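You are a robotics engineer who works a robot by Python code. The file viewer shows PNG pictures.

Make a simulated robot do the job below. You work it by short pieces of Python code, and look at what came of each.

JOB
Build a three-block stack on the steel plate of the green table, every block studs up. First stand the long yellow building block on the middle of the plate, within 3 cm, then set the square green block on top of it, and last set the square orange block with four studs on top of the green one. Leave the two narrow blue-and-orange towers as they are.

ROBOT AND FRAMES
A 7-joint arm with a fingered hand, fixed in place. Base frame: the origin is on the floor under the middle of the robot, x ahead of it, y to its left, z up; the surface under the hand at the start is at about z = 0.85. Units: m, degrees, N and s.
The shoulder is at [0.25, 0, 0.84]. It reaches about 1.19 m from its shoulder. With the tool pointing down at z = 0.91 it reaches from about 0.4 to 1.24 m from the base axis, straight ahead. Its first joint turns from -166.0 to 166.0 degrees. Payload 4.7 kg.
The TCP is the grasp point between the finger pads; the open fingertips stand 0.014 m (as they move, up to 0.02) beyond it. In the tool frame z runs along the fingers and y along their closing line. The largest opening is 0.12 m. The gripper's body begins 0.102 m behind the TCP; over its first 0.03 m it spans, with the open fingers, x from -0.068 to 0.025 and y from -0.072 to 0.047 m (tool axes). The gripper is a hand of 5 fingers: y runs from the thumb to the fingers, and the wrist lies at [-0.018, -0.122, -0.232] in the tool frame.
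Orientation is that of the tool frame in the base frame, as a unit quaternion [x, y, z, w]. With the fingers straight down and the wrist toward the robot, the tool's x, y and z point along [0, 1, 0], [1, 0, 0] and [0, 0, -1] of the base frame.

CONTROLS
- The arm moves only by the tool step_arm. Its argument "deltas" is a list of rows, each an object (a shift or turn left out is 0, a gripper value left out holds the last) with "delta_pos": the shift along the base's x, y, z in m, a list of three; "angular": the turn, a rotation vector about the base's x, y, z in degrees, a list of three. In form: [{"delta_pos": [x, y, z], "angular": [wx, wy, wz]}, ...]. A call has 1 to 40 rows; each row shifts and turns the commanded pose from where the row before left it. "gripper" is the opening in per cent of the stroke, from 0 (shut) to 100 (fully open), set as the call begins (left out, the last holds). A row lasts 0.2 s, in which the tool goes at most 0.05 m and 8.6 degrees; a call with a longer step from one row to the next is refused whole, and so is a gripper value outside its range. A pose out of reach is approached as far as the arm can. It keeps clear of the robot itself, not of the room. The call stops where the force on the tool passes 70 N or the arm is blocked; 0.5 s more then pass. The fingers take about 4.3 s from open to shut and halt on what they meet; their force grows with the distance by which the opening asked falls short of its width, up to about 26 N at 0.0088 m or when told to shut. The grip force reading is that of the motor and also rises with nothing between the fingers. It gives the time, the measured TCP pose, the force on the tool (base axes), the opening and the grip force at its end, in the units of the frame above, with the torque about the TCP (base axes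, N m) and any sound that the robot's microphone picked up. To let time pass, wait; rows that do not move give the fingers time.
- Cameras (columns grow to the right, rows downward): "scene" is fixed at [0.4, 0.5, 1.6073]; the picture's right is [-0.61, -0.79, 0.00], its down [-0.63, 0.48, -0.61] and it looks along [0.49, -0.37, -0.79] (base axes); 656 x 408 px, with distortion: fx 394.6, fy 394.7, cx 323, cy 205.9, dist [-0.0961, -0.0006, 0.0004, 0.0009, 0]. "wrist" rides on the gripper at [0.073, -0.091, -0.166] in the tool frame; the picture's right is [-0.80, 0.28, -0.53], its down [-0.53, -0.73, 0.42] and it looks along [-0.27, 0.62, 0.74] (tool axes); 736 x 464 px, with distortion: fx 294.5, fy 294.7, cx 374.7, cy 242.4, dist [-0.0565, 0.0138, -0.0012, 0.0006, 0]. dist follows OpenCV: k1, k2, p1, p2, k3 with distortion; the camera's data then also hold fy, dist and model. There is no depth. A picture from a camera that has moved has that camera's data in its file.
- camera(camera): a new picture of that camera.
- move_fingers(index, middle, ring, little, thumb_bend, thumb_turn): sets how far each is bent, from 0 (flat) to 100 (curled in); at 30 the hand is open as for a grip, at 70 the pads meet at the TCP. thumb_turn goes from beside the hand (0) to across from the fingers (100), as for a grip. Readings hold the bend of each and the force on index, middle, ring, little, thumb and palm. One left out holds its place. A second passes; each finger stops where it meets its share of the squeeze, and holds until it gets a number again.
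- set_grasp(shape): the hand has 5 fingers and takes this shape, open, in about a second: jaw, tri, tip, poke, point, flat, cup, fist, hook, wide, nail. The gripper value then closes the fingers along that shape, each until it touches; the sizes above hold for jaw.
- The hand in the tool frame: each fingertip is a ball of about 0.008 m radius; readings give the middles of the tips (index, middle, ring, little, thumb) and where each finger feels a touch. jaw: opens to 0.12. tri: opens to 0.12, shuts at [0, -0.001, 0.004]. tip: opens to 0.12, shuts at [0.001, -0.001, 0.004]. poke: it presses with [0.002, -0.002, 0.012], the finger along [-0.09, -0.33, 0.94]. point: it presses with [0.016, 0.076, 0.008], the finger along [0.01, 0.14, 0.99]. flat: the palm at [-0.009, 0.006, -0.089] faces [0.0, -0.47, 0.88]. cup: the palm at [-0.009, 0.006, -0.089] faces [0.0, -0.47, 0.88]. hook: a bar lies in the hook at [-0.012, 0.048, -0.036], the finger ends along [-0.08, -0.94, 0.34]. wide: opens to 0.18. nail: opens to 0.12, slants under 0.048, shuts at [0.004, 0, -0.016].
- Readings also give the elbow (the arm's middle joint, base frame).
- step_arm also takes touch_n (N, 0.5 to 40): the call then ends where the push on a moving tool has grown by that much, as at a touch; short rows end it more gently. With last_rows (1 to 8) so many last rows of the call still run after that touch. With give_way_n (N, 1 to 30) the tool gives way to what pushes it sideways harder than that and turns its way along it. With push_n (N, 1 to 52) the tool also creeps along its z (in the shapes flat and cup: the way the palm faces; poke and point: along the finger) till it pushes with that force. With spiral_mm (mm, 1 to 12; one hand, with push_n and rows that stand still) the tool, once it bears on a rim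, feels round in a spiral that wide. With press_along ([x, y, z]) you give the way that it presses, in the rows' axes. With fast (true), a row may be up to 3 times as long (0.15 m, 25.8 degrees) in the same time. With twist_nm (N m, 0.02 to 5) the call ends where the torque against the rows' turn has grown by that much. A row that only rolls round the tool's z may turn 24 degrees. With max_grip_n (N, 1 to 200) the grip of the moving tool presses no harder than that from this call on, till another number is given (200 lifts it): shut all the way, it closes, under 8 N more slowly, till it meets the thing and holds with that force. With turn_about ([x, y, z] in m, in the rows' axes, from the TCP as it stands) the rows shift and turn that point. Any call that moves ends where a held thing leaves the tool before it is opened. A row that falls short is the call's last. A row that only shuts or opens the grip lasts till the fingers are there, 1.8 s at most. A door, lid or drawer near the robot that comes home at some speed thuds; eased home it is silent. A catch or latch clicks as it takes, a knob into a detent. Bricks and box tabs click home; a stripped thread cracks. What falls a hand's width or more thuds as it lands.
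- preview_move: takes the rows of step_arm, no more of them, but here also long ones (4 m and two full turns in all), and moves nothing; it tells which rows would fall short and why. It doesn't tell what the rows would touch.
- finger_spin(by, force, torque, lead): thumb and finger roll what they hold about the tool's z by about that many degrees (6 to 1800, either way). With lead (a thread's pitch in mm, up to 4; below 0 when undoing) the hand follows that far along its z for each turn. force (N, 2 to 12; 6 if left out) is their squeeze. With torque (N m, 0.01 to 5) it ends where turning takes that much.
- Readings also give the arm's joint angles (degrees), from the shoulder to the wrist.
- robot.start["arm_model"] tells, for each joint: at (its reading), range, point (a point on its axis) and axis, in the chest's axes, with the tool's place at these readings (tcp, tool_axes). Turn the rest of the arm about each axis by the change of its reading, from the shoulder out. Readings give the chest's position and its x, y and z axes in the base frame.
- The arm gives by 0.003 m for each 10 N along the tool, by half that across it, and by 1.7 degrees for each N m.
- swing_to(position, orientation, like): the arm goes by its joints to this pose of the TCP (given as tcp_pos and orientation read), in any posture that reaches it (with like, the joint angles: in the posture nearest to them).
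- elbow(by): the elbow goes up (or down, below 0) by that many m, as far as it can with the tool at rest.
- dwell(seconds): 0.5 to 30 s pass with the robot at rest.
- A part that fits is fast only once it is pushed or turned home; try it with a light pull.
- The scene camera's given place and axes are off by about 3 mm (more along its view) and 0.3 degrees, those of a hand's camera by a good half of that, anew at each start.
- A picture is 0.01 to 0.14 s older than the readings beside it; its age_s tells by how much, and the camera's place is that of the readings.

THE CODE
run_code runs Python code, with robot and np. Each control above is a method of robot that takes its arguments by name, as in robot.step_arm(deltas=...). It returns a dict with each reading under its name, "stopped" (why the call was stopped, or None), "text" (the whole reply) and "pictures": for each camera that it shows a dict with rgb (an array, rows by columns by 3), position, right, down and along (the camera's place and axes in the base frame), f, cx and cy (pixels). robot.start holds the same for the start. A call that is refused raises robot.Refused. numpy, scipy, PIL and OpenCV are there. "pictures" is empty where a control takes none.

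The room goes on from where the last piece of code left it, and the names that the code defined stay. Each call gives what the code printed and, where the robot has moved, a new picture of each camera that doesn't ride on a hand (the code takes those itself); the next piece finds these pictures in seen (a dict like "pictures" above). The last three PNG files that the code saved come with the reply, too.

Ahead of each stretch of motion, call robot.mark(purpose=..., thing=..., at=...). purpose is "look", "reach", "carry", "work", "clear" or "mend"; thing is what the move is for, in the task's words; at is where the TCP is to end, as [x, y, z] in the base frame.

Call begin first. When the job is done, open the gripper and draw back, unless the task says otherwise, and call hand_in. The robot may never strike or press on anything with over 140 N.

Request:
begin()

```text
The code runs in /workdir/runs/start0.
time: 0.0
tcp_pos: [0.6157, -0.0084, 1.1609]
orientation: [0.707, 0.708, 0.0, 0.0]
force: [1.0, -0.7, 0.0]
moment: [-0.01, -0.01, -0.03]
finger_gap: 0.1195
grasp_force: 0.0
shape: jaw
bend: [30.0, 30.0, 30.0, 30.0, 30.0, 97.0]
finger forces: [0.0, 0.1, 0.0, 0.1, 0.0, 0.1]
fingertips: [[0.0063, 0.0685, 0.0038], [-0.0125, 0.068, 0.0052], [-0.0327, 0.0697, -0.0007], [-0.0514, 0.0667, -0.0223], [0.0002, -0.0684, 0.0024]]
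joint angles: [6.2, -29.8, 6.8, 105.2, 4.3, 61.1, -7.0]
elbow: [0.074, 0.0209, 1.2947]
chest position: [0.2499, 0.0, 0.839]
chest axes: [[1.0, -0.0004, -0.0001], [0.0004, 1.0, 0.0], [0.0001, 0.0, 1.0]]
at 0 s; pictures: scene
```

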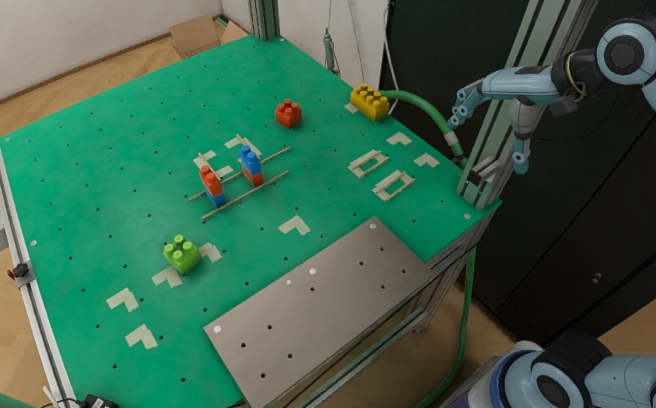

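```python
from PIL import Image
import cv2
print(robot.start.keys())
s=robot.camera(camera='scene'); w=robot.camera(camera='wrist')
print(s.keys())
S=s['pictures']['scene']; W=w['pictures']['wrist']
for P in (S,W):
    print({k:v for k,v in P.items() if k!='rgb'})
def save(P,name,box=None,sc=2):
    im=Image.fromarray(P['rgb'] if isinstance(P,dict) else P)
    if box: im=im.crop(box)
    im=im.resize((int(im.width*sc),int(im.height*sc)),Image.BICUBIC); im.save(name)
save(S,'s.png',sc=2.5); save(W,'w.png',sc=2)
print(robot.start['arm_model'])
```

```text
dict_keys(['stopped', 'text', 'time', 'tcp_pos', 'orientation', 'force', 'moment', 'finger_gap', 'grasp_force', 'shape', 'bend', 'finger forces', 'fingertips', 'joint angles', 'elbow', 'chest position', 'chest axes', 'pictures', 'arm_model'])
dict_keys(['stopped', 'text', 'taken', 'pictures'])
{'position': array([0.4   , 0.5   , 1.6073]), 'right': array([-0.6085, -0.7936,  0.    ]), 'down': array([-0.628 ,  0.4815, -0.6113]), 'along': array([ 0.4851, -0.372 , -0.7914]), 'f': 394.6, 'cx': 323.0, 'cy': 205.9, 'fy': 394.7, 'dist': array([-0.0961, -0.0006,  0.0004,  0.0009,  0.    ]), 'model': 'radial', 'age_s': 0.073}
{'position': array([0.5242, 0.0635, 1.3269]), 'right': array([ 0.28  , -0.8042,  0.5243]), 'down': array([-0.7339, -0.5314, -0.4231]), 'along': array([ 0.6189, -0.2663, -0.739 ]), 'f': 294.5, 'cx': 374.7, 'cy': 242.4, 'fy': 294.7, 'dist': array([-0.0565,  0.0138, -0.0012,  0.0006,  0.    ]), 'model': 'radial', 'age_s': 0.035}
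{'at': [6.23, -29.83, 6.82, 105.17, 4.27, 61.06, -7.03], 'range': [[-164.0, 164.0], [-84.0, 118.0], [-26.0, 95.0], [2.0, 147.0], [-164.0, 164.0], [-115.0, 115.0], [-172.0, 172.0]], 'point': [[-0.0001, 0.0, -0.1599], [-0.0001, 0.0, 0.0001], [-0.1206, 0.0132, 0.2116], [-0.1765, 0.0193, 0.4526], [-0.046, 0.005, 0.5136], [0.2436, -0.0266, 0.5537], [0.2857, -0.0267, 0.4978]], 'axis': [[0.0001, 0.0, -1.0], [0.1086, 0.9941, 0.0], [0.1086, 0.9941, 0.0], [0.1086, 0.9941, 0.0], [0.9848, -0.1076, 0.1364], [0.0982, 0.9924, 0.0738], [0.6019, -0.0002, -0.7985]], 'slides': [False, False, False, False, False, False, False], 'tcp': [0.3661, -0.0088, 0.3214], 'tool_axes': [[0.0004, 1.0, 0.0001], [1.0, -0.0004, 0.0002], [0.0002, 0.0001, -1.0]]}
at 0 s; pictures: s.png, w.png
```

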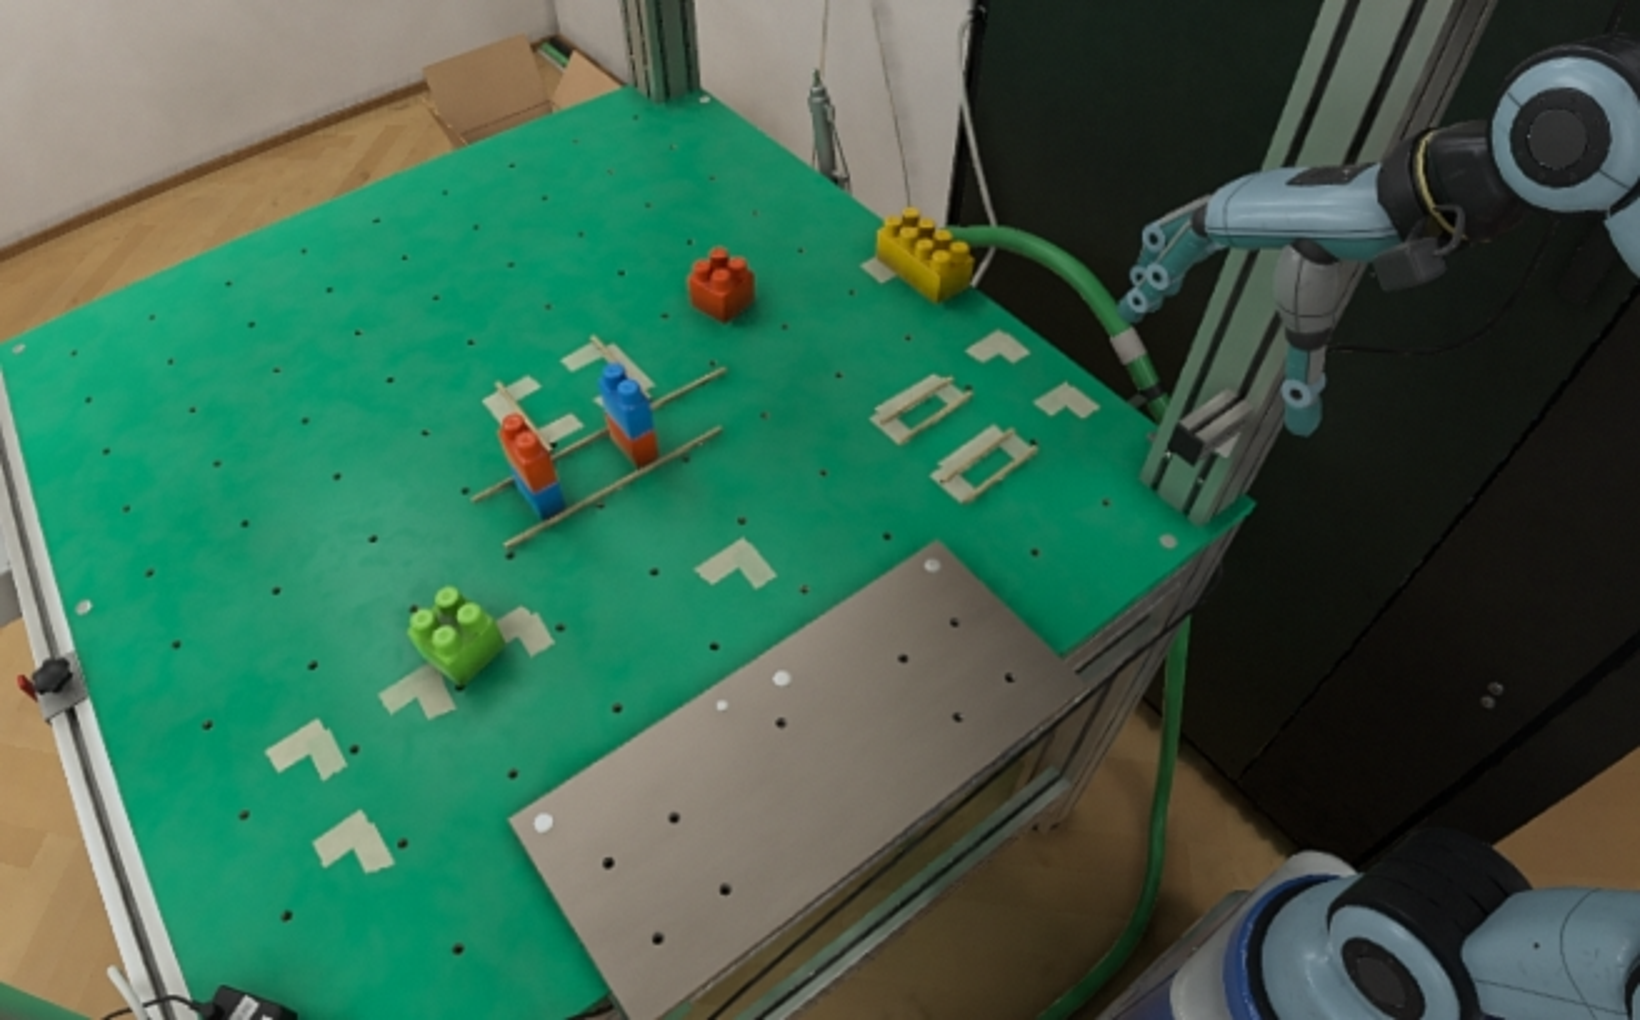

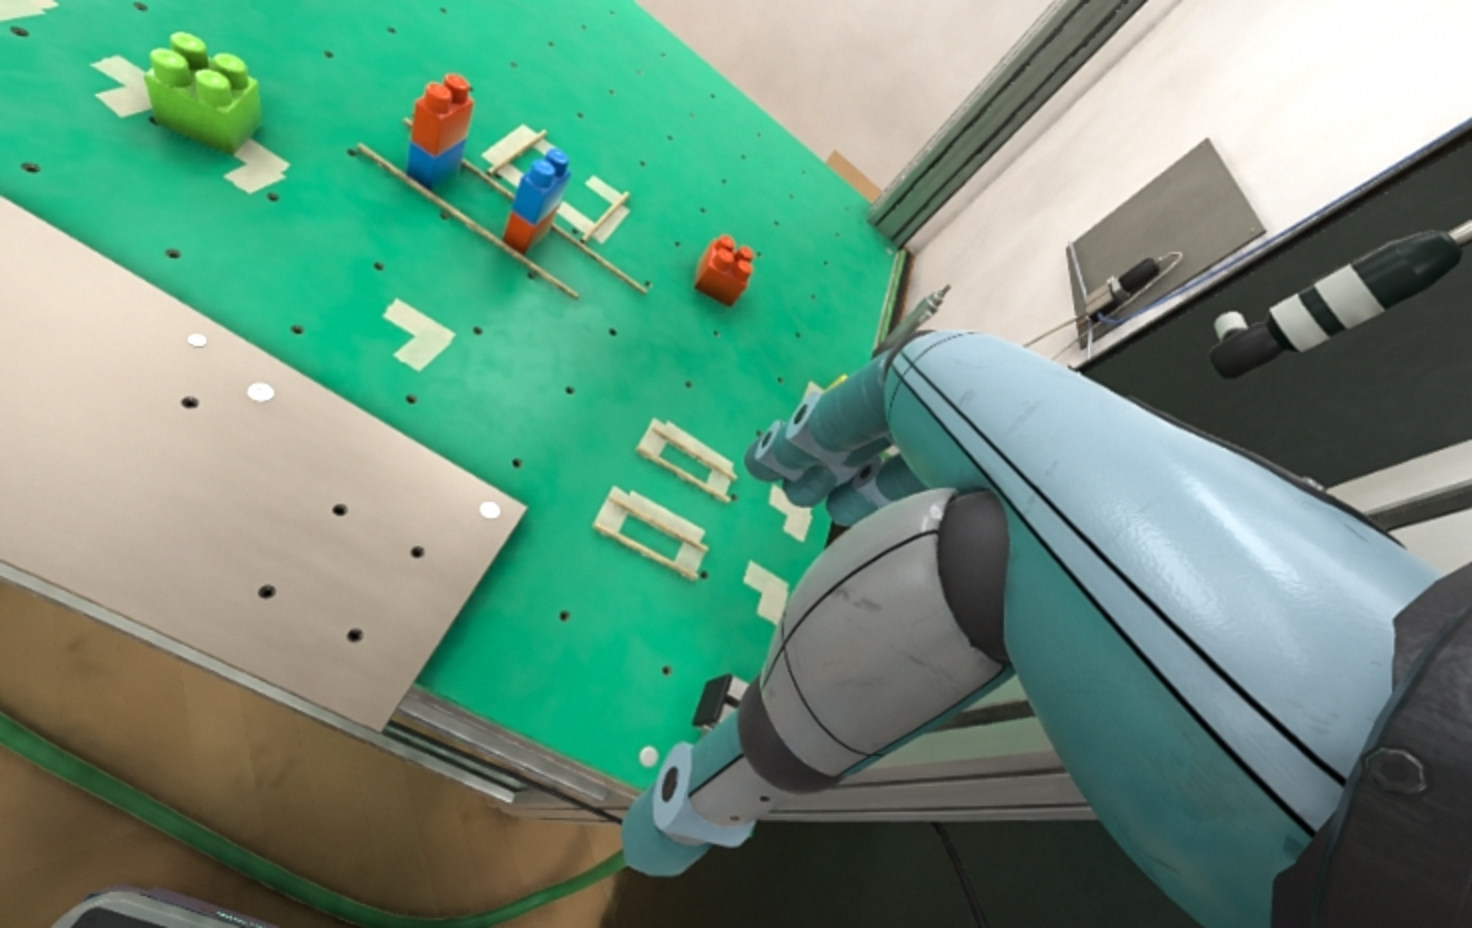

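```python
from scipy.spatial.transform import Rotation as Rot
np.set_printoptions(precision=4,suppress=True)
def K(P): return np.array([[P['f'],0,P['cx']],[0,P.get('fy',P['f']),P['cy']],[0,0,1]])
def RM(P): return np.array([P['right'],P['down'],P['along']])
def ray(P,uv):
    n=cv2.undistortPointsIter(np.array([[uv]],float),K(P),np.array(P['dist'],float),None,None,(3,100,1e-9))[0,0]
    d=RM(P).T@np.array([n[0],n[1],1]); return np.array(P['position']),d/np.linalg.norm(d)
def onz(P,uv,z):
    o,d=ray(P,uv); return o+d*(z-o[2])/d[2]
def proj(P,X):
    X=np.atleast_2d(X); c=(X-P['position'])@RM(P).T
    return cv2.projectPoints(c.astype(float),np.zeros(3),np.zeros(3),K(P),np.array(P['dist'],float))[0][:,0]
def tri(*pairs):
    A=np.zeros((3,3));b=np.zeros(3);rs=[]
    for P,uv in pairs:
        o,d=ray(P,uv);M=np.eye(3)-np.outer(d,d);A+=M;b+=M@o;rs.append((o,M))
    x=np.linalg.solve(A,b); return x,[float(np.linalg.norm(M@(x-o))) for o,M in rs]
def up(uv,sc): return ((uv[0]+.5)/sc-.5,(uv[1]+.5)/sc-.5)
for n,a,b in [('screw',(932,565),(489,510)),('screw2',(782,678),(260,392)),('s3',(722,705),(197,340)),('hole',(781,722),(190,402)),('hole',(903,658),(340,510)),('hole',(954,622),(417,552)),('hole',(1009,677),(355,635)),('hole',(958,717),(266,592)),('corner',(937,541),(527,508)),('corner',(1083,684),(383,731)),
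 ('thole',(887,537),(517,463)),('thole',(1034,552),(564,616)),('thole',(804,590),(411,399)),('thole',(714,647),(297,329)),('thole',(617,708),(173,254)),('thole',(741,521),(478,330)),('thole',(654,572),(378,266)),('thole',(823,473),(570,390)),('thole',(1105,503),(667,670))]:
    print(n,tri((S,up(a,2.5)),(W,up(b,2))))
def avg(cam,n=8):
    Ps=[robot.camera(camera=cam)['pictures'][cam] for i in range(n)]
    P=dict(Ps[-1]); P['rgb']=np.mean([p['rgb'] for p in Ps],0).round().astype(np.uint8); return P
S=avg('scene');W=avg('wrist')
def mosaic(items,name,size=600):
    ims=[]
    for P,box in items:
        ims.append(Image.fromarray(P['rgb']).crop(box).resize((size,size),Image.BICUBIC))
    m=Image.new('RGB',(size*len(ims),size))
    for i,im in enumerate(ims): m.paste(im,(i*size,0))
    m.save(name)
mosaic([(S,(340,72,400,132)),(S,(258,84,318,144)),(S,(152,224,212,284))],'a.png')
mosaic([(W,(62,5,142,85)),(W,(332,105,392,165))],'b.png')
```

```text
screw (array([0.7394, 0.0967, 0.8662]), [0.0005288268111108553, 0.0005288268111108131])
screw2 (array([0.7291, 0.2748, 0.8664]), [0.000964707398645094, 0.0009647073986453362])
s3 (array([0.7393, 0.3294, 0.866 ]), [0.0009388992783141872, 0.000938899278314022])
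hole (array([0.6977, 0.2993, 0.8651]), [0.0008407642726655261, 0.0008407642726654119])
hole (array([0.6828, 0.1802, 0.8642]), [0.0005828356101662055, 0.0005828356101661606])
hole (array([0.6828, 0.1211, 0.8644]), [0.0004667459523269597, 0.0004667459523270953])
hole (array([0.6138, 0.1207, 0.864 ]), [0.0004557810484071757, 0.00045578104840685247])
hole (array([0.6129, 0.1804, 0.864 ]), [0.00046408398637092164, 0.000464083986370872])
corner (array([0.7586, 0.0732, 0.8636]), [7.752460351263402e-05, 7.752460351285155e-05])
corner (array([0.5709, 0.0719, 0.8579]), [0.0010115736633659234, 0.0010115736633659097])
thole (array([0.7964, 0.1016, 0.8527]), [5.358275047888755e-05, 5.3582750478796725e-05])
thole (array([0.6981, 0.0022, 0.8519]), [0.000515212276387989, 0.0005152122763880682])
thole (array([0.7963, 0.2008, 0.8527]), [0.00030333243123865147, 0.00030333243123872346])
thole (array([0.7965, 0.3   , 0.853 ]), [0.0004517951796690652, 0.00045179517966879726])
thole (array([0.7966, 0.3989, 0.8526]), [0.0011033167187742751, 0.0011033167187744037])
thole (array([0.8962, 0.2009, 0.8529]), [0.00024276277558610637, 0.00024276277558594168])
thole (array([0.8948, 0.3   , 0.8543]), [0.001066422292657309, 0.0010664222926572886])
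thole (array([0.895 , 0.1018, 0.8543]), [9.918396672586404e-05, 9.918396672621441e-05])
thole (array([ 0.6983, -0.0973,  0.8511]), [0.0004086336226513315, 0.0004086336226511408])
at 0 s; pictures: a.png, b.png
```

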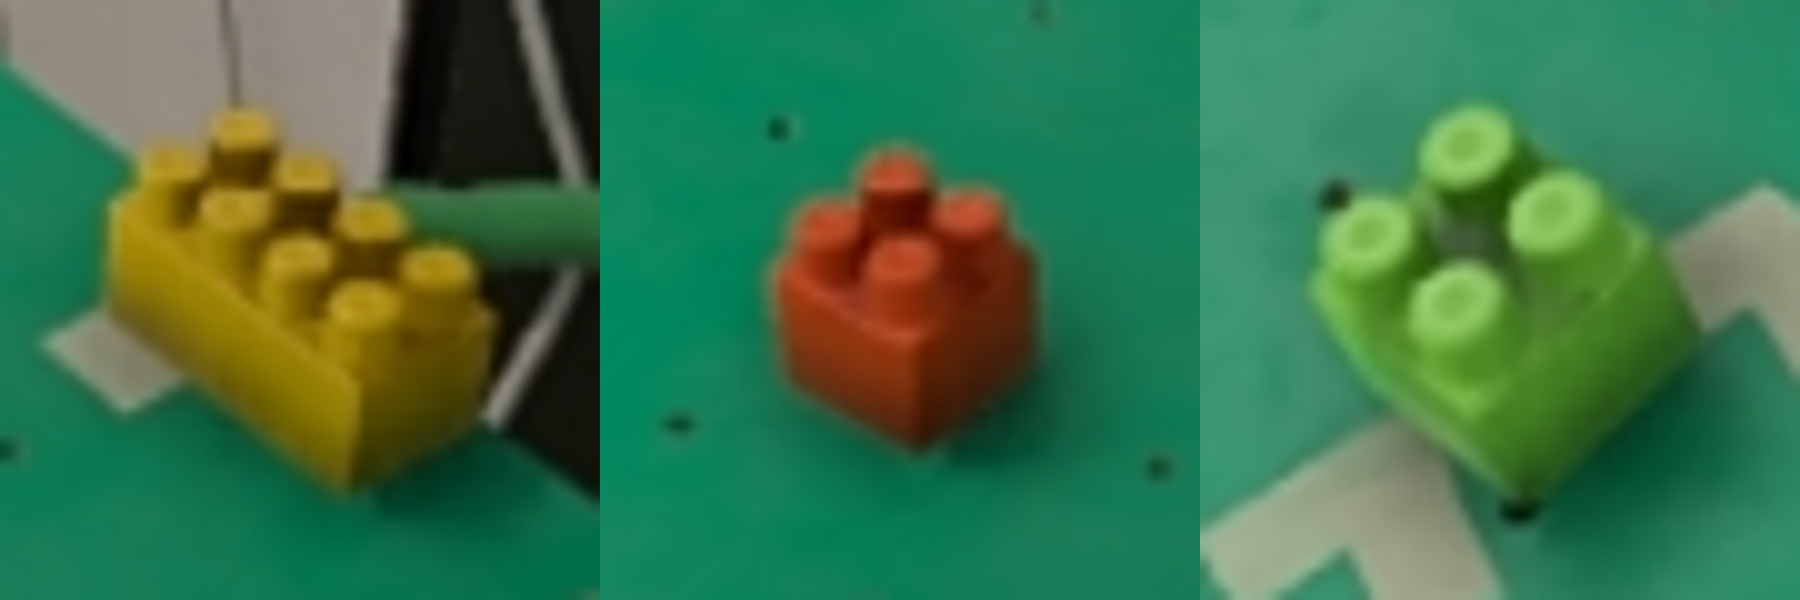

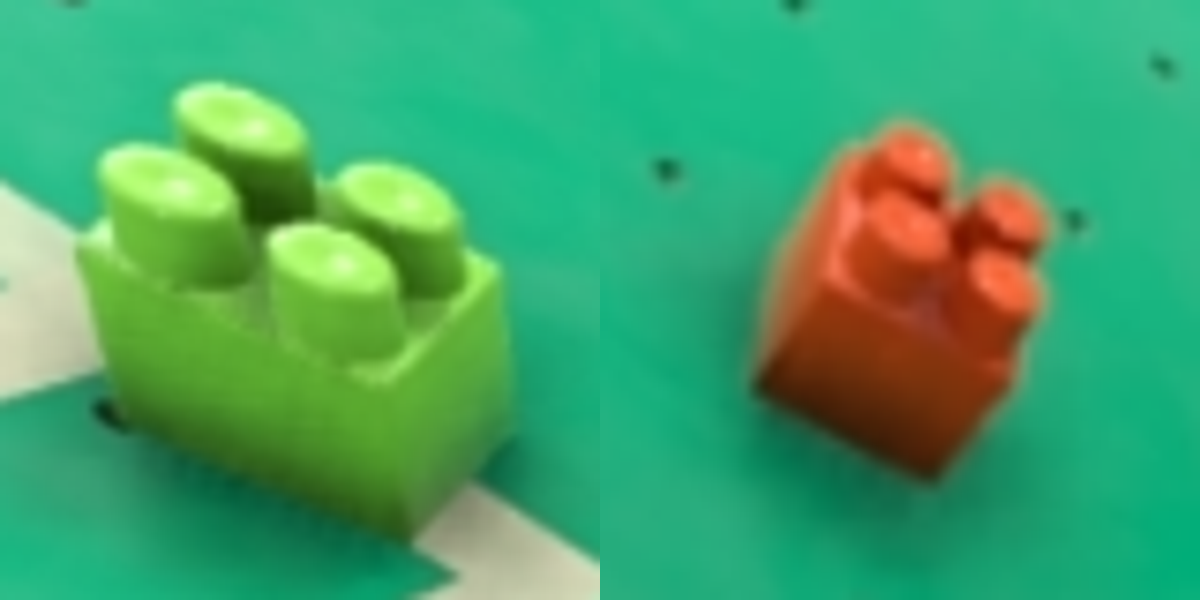

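```python
def bx(box,sc,uv): return (box[0]+(uv[0]+.5)/sc-.5,box[1]+(uv[1]+.5)/sc-.5)
gs=[(268,145),(166,236),(355,210),(257,303)]
for a,b in [((166,236),(238,120)),((257,303),(165,180)),((268,145),(395,197)),((355,210),(330,260)),((275,418),(78,243)),((450,245),(378,385)),((325,500),(125,420)),((500,330),(412,545))]:
    print('g',tri((S,bx((152,224),10,a)),(W,bx((62,5),7.5,b))))
for a,b in [((228,222),(315,155)),((297,168),(408,210)),((305,257),(310,228)),((372,210),(403,285)),((318,338),(232,275)),((320,452),(153,392)),((438,255),(415,378)),((435,355),(335,485))]:
    print('o',tri((S,bx((258,84),10,a)),(W,bx((332,105),10,b))))
for z in (0.905,0.91):
  print([onz(S,bx((340,72),10,a),z) for a in [(243,125),(305,172),(372,217),(438,265),(172,162),(235,207),(298,255),(363,302)]])
print([onz(S,bx((340,72),10,a),0.852) for a in [(108,310),(350,495),(485,415)]])
print('plate',[onz(S,up(a,2.5),0.864) for a in [(937,541),(1083,684),(509,820),(626,1018),(665,1018)]], onz(W,up((383,731),2),.864),onz(W,up((0,561),2),.864))
print('table',[onz(S,up(a,2.5),0.852) for a in [(710,92),(1255,505),(1145,480),(1200,522),(985,292),(0,335)]])
```

```text
g (array([0.9363, 0.4971, 0.9103]), [0.0016090803333088446, 0.0016090803333087807])
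g (array([0.9092, 0.4884, 0.9109]), [0.0014747669574702957, 0.0014747669574705475])
g (array([0.9437, 0.4698, 0.9109]), [0.0015732183116574725, 0.0015732183116573424])
g (array([0.9176, 0.4618, 0.9105]), [0.0016418563452209466, 0.00164185634522068])
g (array([0.8942, 0.4969, 0.8949]), [0.0005345795883642234, 0.0005345795883642347])
g (array([0.9102, 0.4481, 0.8936]), [0.0011847762401527128, 0.0011847762401528113])
g (array([0.8953, 0.4967, 0.8546]), [0.001969033693437496, 0.0019690336934375663])
g (array([0.9112, 0.4463, 0.8537]), [0.0017666519468699847, 0.0017666519468700988])
o (array([1.1762, 0.0546, 0.9131]), [0.001510950384986703, 0.0015109503849864607])
o (array([1.1804, 0.0284, 0.9155]), [0.002583963211179026, 0.0025839632111793387])
o (array([1.1502, 0.0463, 0.9132]), [0.001510346042977343, 0.0015103460429773468])
o (array([1.1551, 0.0204, 0.9135]), [0.0018239199534443602, 0.0018239199534442925])
o (array([1.1317, 0.0555, 0.9017]), [0.0011670713772493392, 0.00116707137724897])
o (array([1.1361, 0.0552, 0.8571]), [0.0013101611390100082, 0.0013101611390100136])
o (array([1.1445, 0.006 , 0.8997]), [9.352145981893013e-06, 9.352145981965382e-06])
o (array([1.1513, 0.0044, 0.8563]), [0.0014540829646641849, 0.0014540829646643178])
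[array([ 1.1219, -0.2076,  0.905 ]), array([ 1.0932, -0.2067,  0.905 ]), array([ 1.065 , -0.2077,  0.905 ]), array([ 1.0366, -0.2075,  0.905 ]), array([ 1.1206, -0.1784,  0.905 ]), array([ 1.0927, -0.1788,  0.905 ]), array([ 1.0644, -0.1782,  0.905 ]), array([ 1.0369, -0.1784,  0.905 ])]
[array([ 1.1168, -0.2026,  0.91  ]), array([ 1.0882, -0.2017,  0.91  ]), array([ 1.0602, -0.2026,  0.91  ]), array([ 1.0321, -0.2024,  0.91  ]), array([ 1.1155, -0.1736,  0.91  ]), array([ 1.0878, -0.1739,  0.91  ]), array([ 1.0597, -0.1734,  0.91  ]), array([ 1.0323, -0.1736,  0.91  ])]
[array([ 1.1291, -0.1645,  0.852 ]), array([ 1.0199, -0.1651,  0.852 ]), array([ 1.0227, -0.2221,  0.852 ])]
plate [array([0.7585, 0.0734, 0.864 ]), array([0.5705, 0.0755, 0.864 ]), array([0.7596, 0.5189, 0.864 ]), array([0.5815, 0.5214, 0.864 ]), array([0.5652, 0.4994, 0.864 ])] [0.5693 0.0716 0.864 ] [0.5665 0.2935 0.864 ]
table [array([ 1.5859, -0.2243,  0.852 ]), array([ 0.6031, -0.2159,  0.852 ]), array([ 0.6927, -0.1514,  0.852 ]), array([ 0.6238, -0.1539,  0.852 ]), array([ 1.001 , -0.2245,  0.852 ]), array([1.7031, 0.7724, 0.852 ])]
at 0 s; pictures: none, as the robot has not moved
```

```python
print('hanging tool top',tri((S,up((817,72),2.5)),(W,up((947,287),2))))
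for uv in [(1230,355),(1350,300),(1440,250)]:
    o,d=ray(W,up(uv,2)); print(d,[ (o+d*t,proj(S,o+d*t)[0]*2.5) for t in (0.3,0.45,0.6,0.8)])
for uv in [(950,235),(1060,265),(1128,345),(1160,410),(975,285),(995,235),(965,60)]:
    o,d=ray(S,up(uv,2.5)); print(uv,[o+d*(y-o[1])/d[1] for y in (-0.23,-0.28,-0.35)])
save(S,'s.png',box=(300,0,560,230),sc=5)
save(W,'w.png',box=(400,0,736,260),sc=4)
def Rtool(yaw): # yaw of tool y about base z; fingers down
    return Rot.from_euler('z',yaw,degrees=True)*Rot.from_matrix(np.array([[0,1,0],[1,0,0],[0,0,-1]]).T)
st=robot.start
p0=np.array(st['tcp_pos'])
r=robot.preview_move(deltas=[{'delta_pos':list(np.array([1.084,-0.188,0.99])-p0),'angular':[0,0,-90]},{'delta_pos':[0,0,-0.11]}])
print(r['text'])
```

```text
hanging tool top (array([ 1.3571, -0.2469,  0.9681]), [0.0026868635703942234, 0.0026868635703945092])
[ 0.7699 -0.62   -0.1512] [(array([ 0.7552, -0.1225,  1.2815]), array([1205.7566,   51.4078])), (array([ 0.8707, -0.2155,  1.2589]), array([1153.1074,   -9.0918])), (array([ 0.9861, -0.3085,  1.2362]), array([1113.3634,  -53.867 ])), (array([ 1.1401, -0.4325,  1.206 ]), array([1073.5052,  -97.992 ]))]
[ 0.7728 -0.6341 -0.0267] [(array([ 0.756 , -0.1267,  1.3189]), array([1223.8212,   -2.3089])), (array([ 0.872 , -0.2218,  1.3149]), array([1173.7903,  -80.88  ])), (array([ 0.9879, -0.317 ,  1.3109]), array([1135.2331, -139.6894])), (array([ 1.1424, -0.4438,  1.3056]), array([1095.9101, -198.0638]))]
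[ 0.774 -0.631  0.053] [(array([ 0.7564, -0.1258,  1.3428]), array([1232.8495,  -37.0904])), (array([ 0.8725, -0.2205,  1.3508]), array([1183.5501, -128.1831])), (array([ 0.9886, -0.3151,  1.3587]), array([1144.9247, -196.8162])), (array([ 1.1434, -0.4413,  1.3693]), array([1105.0004, -265.1326]))]
(950, 235) [array([ 1.0738, -0.23  ,  0.8884]), array([ 1.1199, -0.28  ,  0.8392]), array([ 1.1845, -0.35  ,  0.7702])]
(1060, 265) [array([ 0.9098, -0.23  ,  0.9467]), array([ 0.9447, -0.28  ,  0.9014]), array([ 0.9936, -0.35  ,  0.8381])]
(1128, 345) [array([ 0.8026, -0.23  ,  0.9103]), array([ 0.8302, -0.28  ,  0.8626]), array([ 0.8688, -0.35  ,  0.7957])]
(1160, 410) [array([ 0.7424, -0.23  ,  0.8626]), array([ 0.7658, -0.28  ,  0.8116]), array([ 0.7987, -0.35  ,  0.7402])]
(975, 285) [array([ 1.0227, -0.23  ,  0.8457]), array([ 1.0654, -0.28  ,  0.7935]), array([ 1.1251, -0.35  ,  0.7205])]
(995, 235) [array([ 1.0054, -0.23  ,  0.9288]), array([ 1.0468, -0.28  ,  0.8823]), array([ 1.1049, -0.35  ,  0.8173])]
(965, 60) [array([ 1.0844, -0.23  ,  1.1044]), array([ 1.1312, -0.28  ,  1.0699]), array([ 1.1969, -0.35  ,  1.0217])]
every row is in reach
fingertips at the last pose, as now bent (base frame): [[1.091, -0.256, 0.876], [1.071, -0.256, 0.875], [1.051, -0.257, 0.88], [1.033, -0.255, 0.902], [1.084, -0.119, 0.877]]
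at 0 s; pictures: scene, s.png, w.png
```

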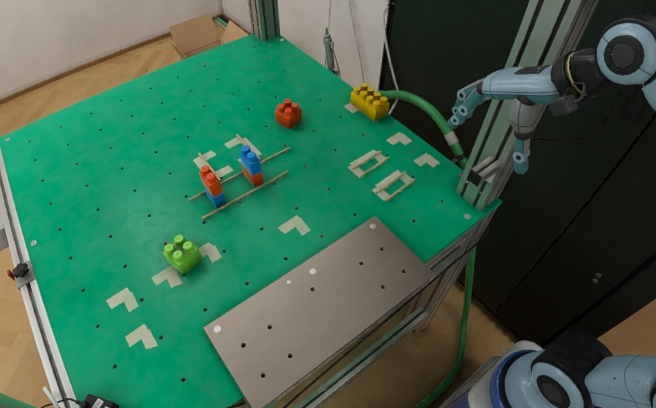

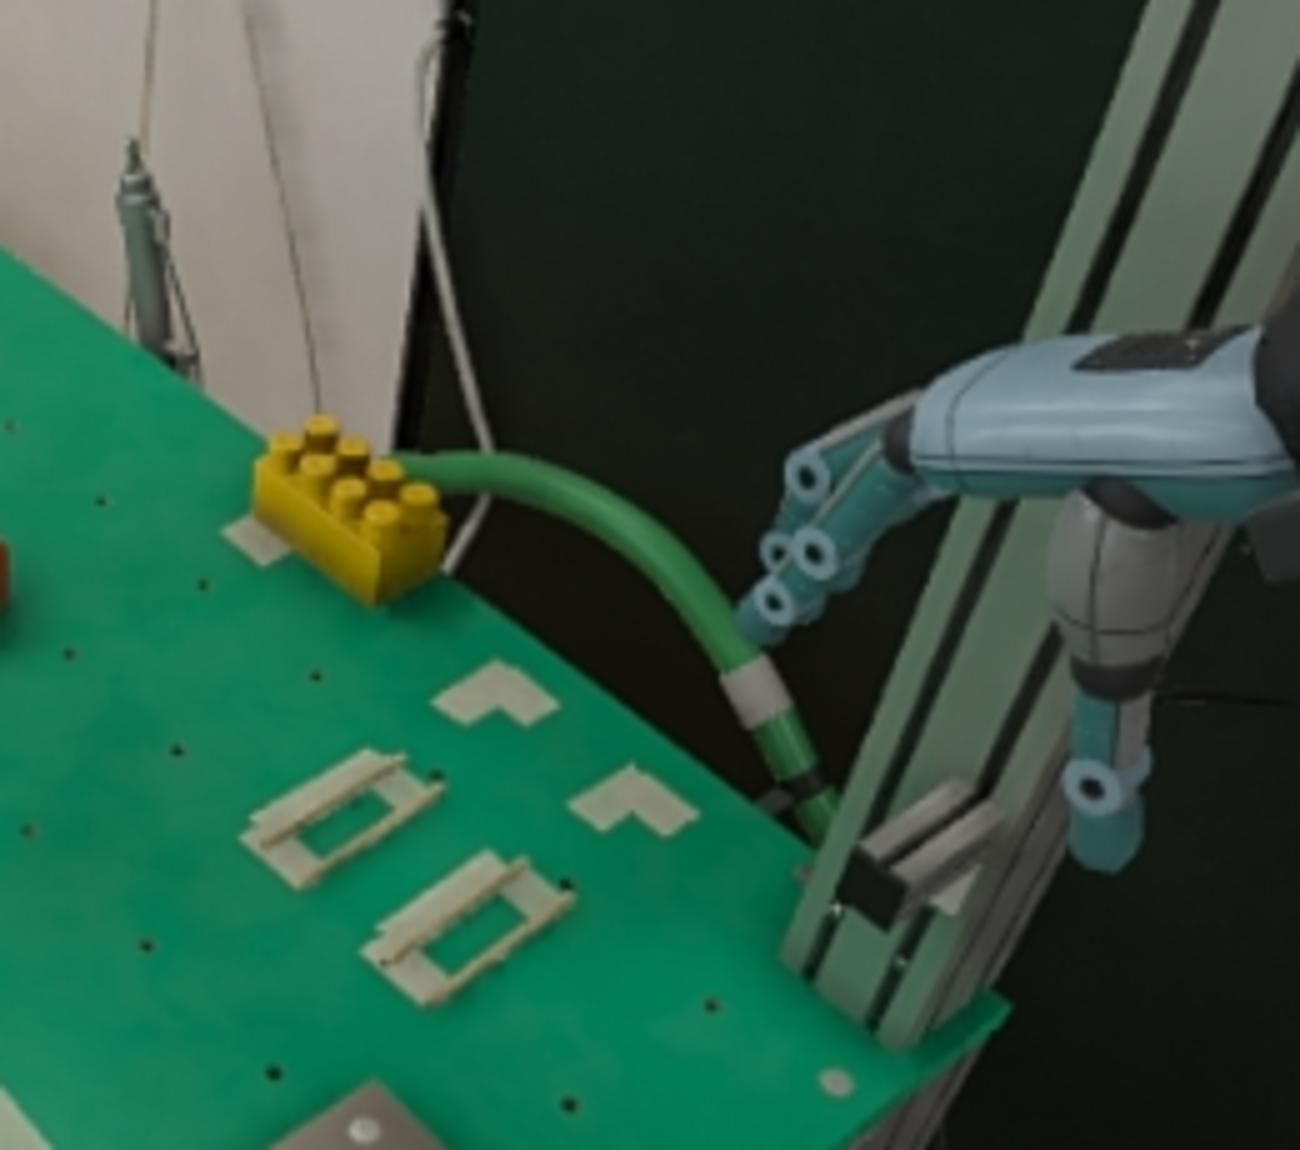

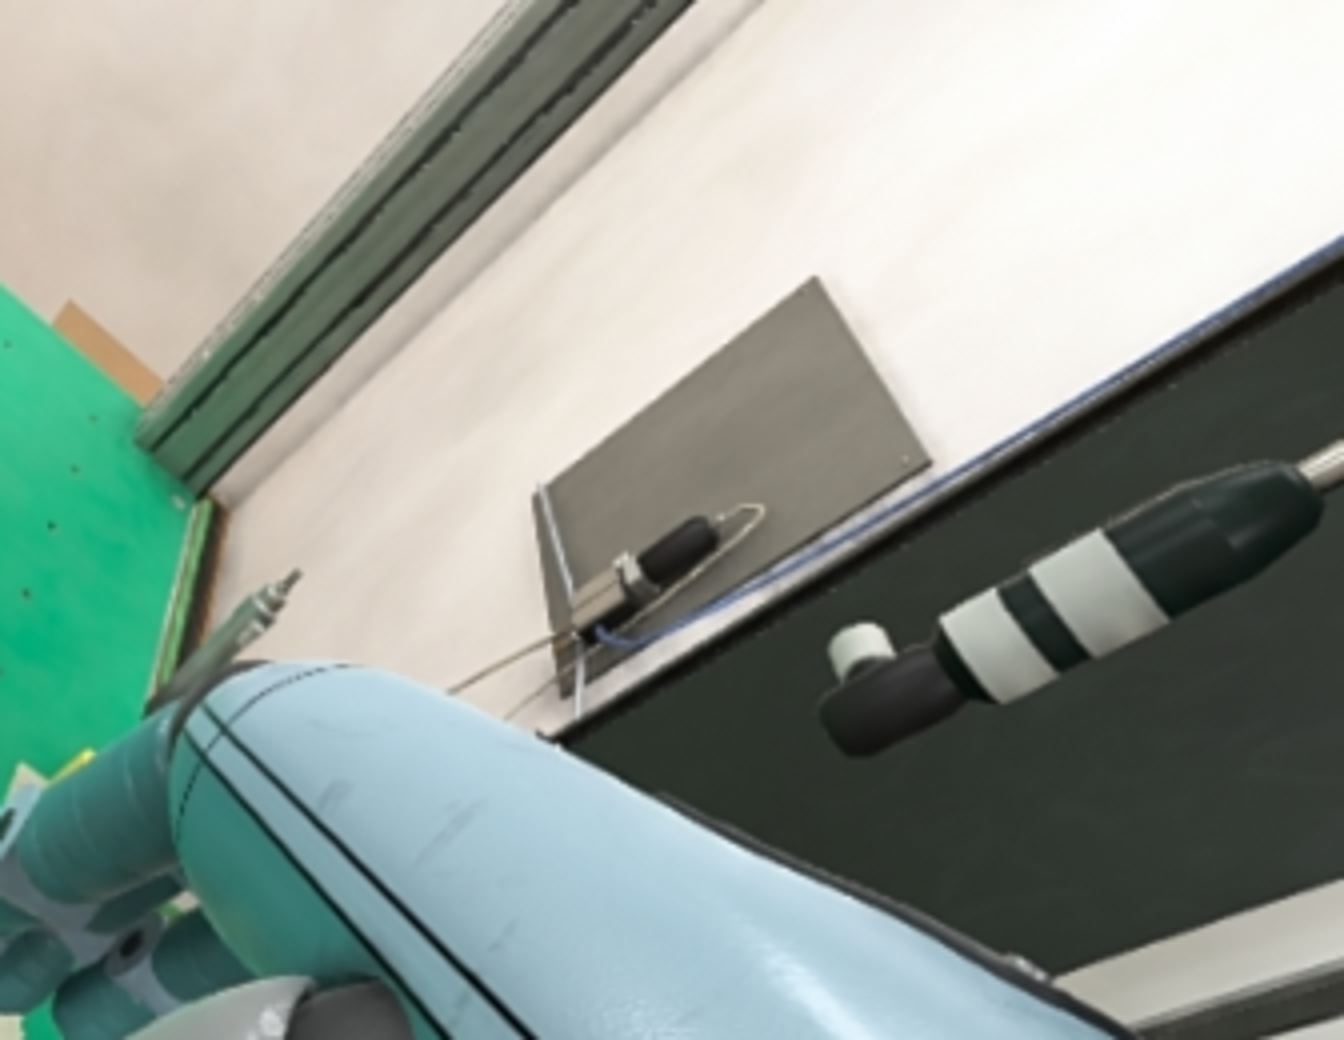

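```python
from scipy.spatial.transform import Slerp
from math import comb
last=robot.start
def cur(): return np.array(last['tcp_pos']),Rot.from_quat(last['orientation'])
def show(r):
    print(r['text'])
def rows_to(p1,R1=None,ctrl=(),v=0.042,w=7.0,nmin=2,rot_span=(0,1),start=None):
    p0,R0=start if start else cur(); p1=np.array(p1,float)
    R1=R0 if R1 is None else R1
    C=np.array([p0,*ctrl,p1],float); n=len(C)-1
    t=np.linspace(0,1,400)[:,None]
    B=sum(comb(n,i)*t**i*(1-t)**(n-i)*C[i] for i in range(n+1))
    s=np.r_[0,np.cumsum(np.linalg.norm(np.diff(B,axis=0),axis=1))]; L=max(s[-1],1e-9)
    rv=(R1*R0.inv()).as_rotvec(degrees=True)
    for N in range(nmin,41):
        k=np.arange(N)+.5
        sp=np.minimum(1,np.minimum(k,N-k)/2.5); u=np.r_[0,np.cumsum(sp)]/sp.sum()
        P=np.array([np.interp(u*L,s,B[:,i]) for i in range(3)]).T; P[-1]=p1; P[0]=p0
        a=np.clip((u-rot_span[0])/(rot_span[1]-rot_span[0]),0,1)
        dP=np.diff(P,axis=0); dA=np.diff(a)[:,None]*rv
        if np.linalg.norm(dP,axis=1).max()<=v and np.linalg.norm(dA,axis=1).max()<=w: break
    return [{'delta_pos':[float(x) for x in d],'angular':[float(x) for x in a]} for d,a in zip(dP,dA)]
def step(rows,quiet=False,**kw):
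    global last
    last=robot.step_arm(deltas=rows,**kw)
    if not quiet: show(last)
    return last
tgt=[1.084,-0.186,0.975]
robot.mark(purpose='reach',thing='long yellow block',at=[1.084,-0.188,0.877])
step(rows_to(tgt,Rtool(-90),ctrl=[[0.85,-0.02,1.11],[1.07,-0.17,1.06]],rot_span=(0,0.85)),gripper=72)
W1=avg('wrist',6); save(W1,'w.png',sc=2)
```

```text
time: 4.2
tcp_pos: [1.0834, -0.1858, 0.9758]
orientation: [1.0, -0.001, -0.001, -0.002]
force: [0.2, -0.4, -0.5]
moment: [0.02, -0.01, -0.03]
finger_gap: 0.0857
grasp_force: 0.1
shape: jaw
bend: [41.0, 41.0, 41.0, 42.0, 42.0, 99.0]
finger forces: [0.0, 0.0, 0.0, 0.1, 0.1, 0.1]
fingertips: [[0.0069, 0.0509, 0.0047], [-0.0124, 0.051, 0.0062], [-0.0323, 0.0521, 0.0007], [-0.0499, 0.0527, -0.0161], [-0.0002, -0.0533, 0.0025]]
joint angles: [4.5, 47.4, 1.8, 36.3, -36.7, 91.1, 83.7]
elbow: [0.6409, -0.0313, 1.133]
joints allow a turn about the tool's z of: [10.0, -150.0]
chest position: [0.2499, 0.0001, 0.839]
chest axes: [[1.0, 0.0, -0.0001], [0.0, 1.0, 0.0], [0.0001, 0.0, 1.0]]
at 4 s; pictures: scene, w.png
```

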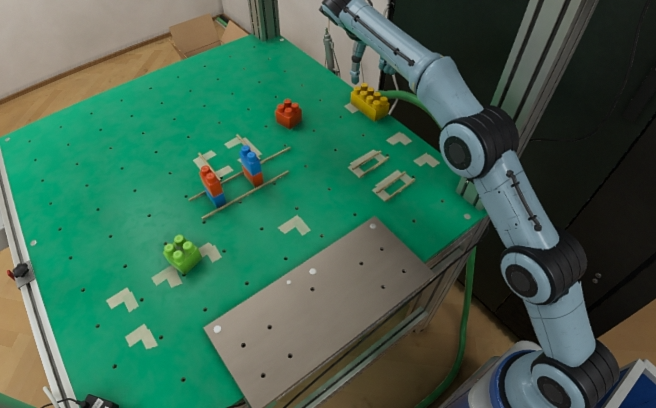

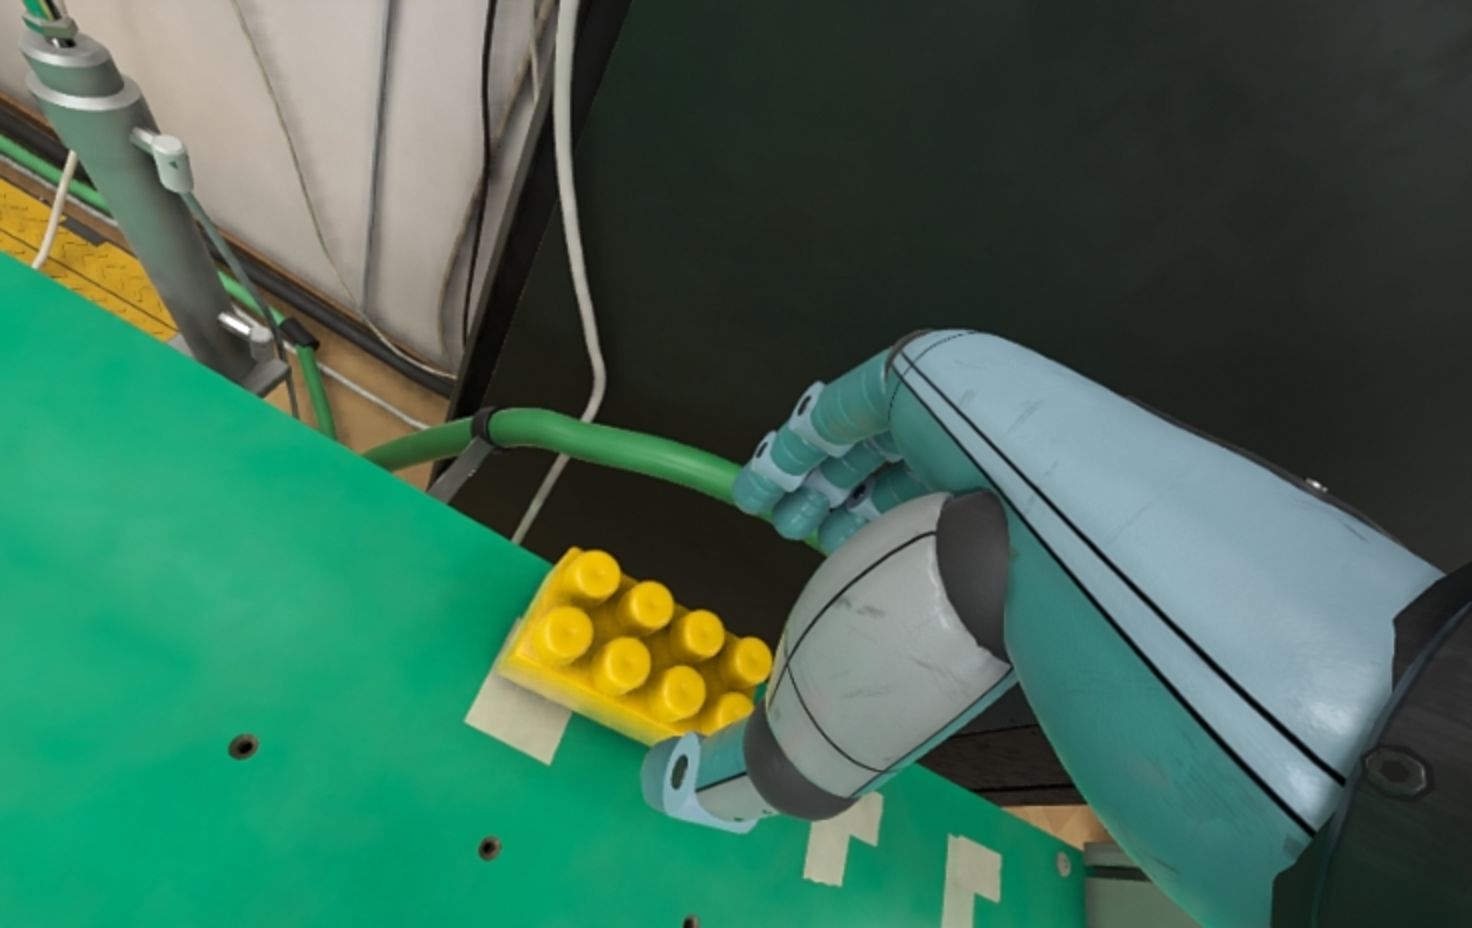

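```python
ys=[(243,125),(305,172),(372,217),(438,265),(172,162),(235,207),(298,255)]
yw=[(597,572),(649,604),(701,633),(750,660),(567,632),(625,662),(682,690)]
for a,b in zip(ys,yw): print(tri((S,bx((340,72),10,a)),(W1,up(b,2))), onz(W1,up(b,2),0.910))
for uv in [(243,746),(489,848)]: print('hole',onz(W1,up(uv,2),0.852),onz(W1,up(uv,2),0.850))
for uv in [(852,292),(908,338),(785,327),(755,213),(838,375)]: print('hole s',onz(S,up(uv,2.5),0.852))
# hose
for a in [(955,235),(1000,237),(1040,252)]:
    best=min((tri((S,up(a,2.5)),(W1,up((u,np.interp(u,[380,480,530,600,680,740,820],[460,428,425,442,462,485,540])),2))) for u in range(380,820,4)),key=lambda t:t[1][0]); print('hose',best)

DIM=dict(p=0.028,w=0.056,h=0.041,hs=0.017,r=0.0105)
def model(pos,R,nx,D=DIM):
    # returns polylines in world; pos = middle of bottom face
    L=D['w']+(nx-2)*D['p']; a,b,h=L/2,D['w']/2,D['h']
    out=[]
    cs=[(a,b),(-a,b),(-a,-b),(a,-b)]
    for i in range(4):
        c,d=cs[i],cs[(i+1)%4]
        for z in (0,h): out.append(np.linspace([*c,z],[*d,z],12))
        out.append(np.linspace([*c,0],[*c,h],6))
    t=np.linspace(0,2*np.pi,30)
    for i in range(nx):
        for j in range(2):
            x,y=(i-(nx-1)/2)*D['p'],(j-.5)*D['p']
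            out.append(np.c_[x+D['r']*np.cos(t),y+D['r']*np.sin(t),np.full(30,h+D['hs'])])
    return [R.apply(o)+pos for o in out]
def Rz(a): return Rot.from_euler('z',a,degrees=True)
def overlay(P,models,name,box=None,size=1000,pad=15):
    if box is None:
        uv=proj(P,np.vstack([np.vstack(m) for m in models])); lo=uv.min(0)-pad; hi=uv.max(0)+pad
        box=(int(lo[0]),int(lo[1]),int(hi[0]),int(hi[1]))
    sc=max(1,int(size/max(box[2]-box[0],box[3]-box[1])))
    im=Image.fromarray(P['rgb']).crop(box); im=np.array(im.resize((im.width*sc,im.height*sc),Image.BICUBIC))
    cols=[(255,0,255),(0,0,255),(255,255,255)]
    for k,m in enumerate(models):
        for l in m:
            q=(proj(P,l)-box[:2]+.5)*sc-.5
            cv2.polylines(im,[(q*16).astype(np.int32)],False,cols[k%3],1,cv2.LINE_AA,4)
    if name: Image.fromarray(im).save(name)
    print(name,'box',box,'sc',sc); return im
ym=model(np.array([1.074,-0.188,0.852]),Rz(0),4)
overlay(W1,[ym],'a.png');overlay(S,[ym],'b.png',size=700);
```

```text
(array([ 1.1215, -0.2067,  0.9054]), [0.0003847353719006753, 0.00038473537190063603]) [ 1.1223 -0.2042  0.91  ]
(array([ 1.0941, -0.2067,  0.904 ]), [0.0007818862623083071, 0.0007818862623081322]) [ 1.096  -0.2031  0.91  ]
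(array([ 1.0659, -0.2073,  0.9038]), [0.0011992174105069464, 0.0011992174105069607]) [ 1.0689 -0.2032  0.91  ]
(array([ 1.0379, -0.2076,  0.9034]), [0.0011514381332367693, 0.0011514381332368164]) [ 1.0418 -0.2033  0.91  ]
(array([ 1.1208, -0.178 ,  0.9049]), [0.0004948553539442565, 0.0004948553539442262]) [ 1.1218 -0.1758  0.91  ]
(array([ 1.0935, -0.1786,  0.9042]), [0.0007131831550522938, 0.0007131831550523042]) [ 1.0954 -0.176   0.91  ]
(array([ 1.0655, -0.179 ,  0.9039]), [0.00023293156743381952, 0.000232931567433768]) [ 1.068  -0.1766  0.91  ]
hole [ 1.1993 -0.1016  0.852 ] [ 1.1996 -0.1017  0.85  ]
hole [ 1.1008 -0.1018  0.852 ] [ 1.1004 -0.1019  0.85  ]
hole s [ 1.096  -0.0987  0.852 ]
hole s [ 0.9954 -0.0984  0.852 ]
hole s [1.0946 0.0008 0.852 ]
hole s [ 1.2941 -0.0993  0.852 ]
hole s [0.9967 0.0016 0.852 ]
hose (array([ 1.1674, -0.3419,  0.7842]), [0.0004027725813388141, 0.00040277258133892505])
hose (array([ 1.0939, -0.3472,  0.8216]), [0.00026692958125951936, 0.00026692958125953937])
hose (array([ 1.0142, -0.3317,  0.8537]), [8.055682716823107e-05, 8.055682716824918e-05])
a.png box (233, 261, 407, 406) sc 5
b.png box (334, 67, 404, 137) sc 10
at 4 s; pictures: a.png, b.png
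```

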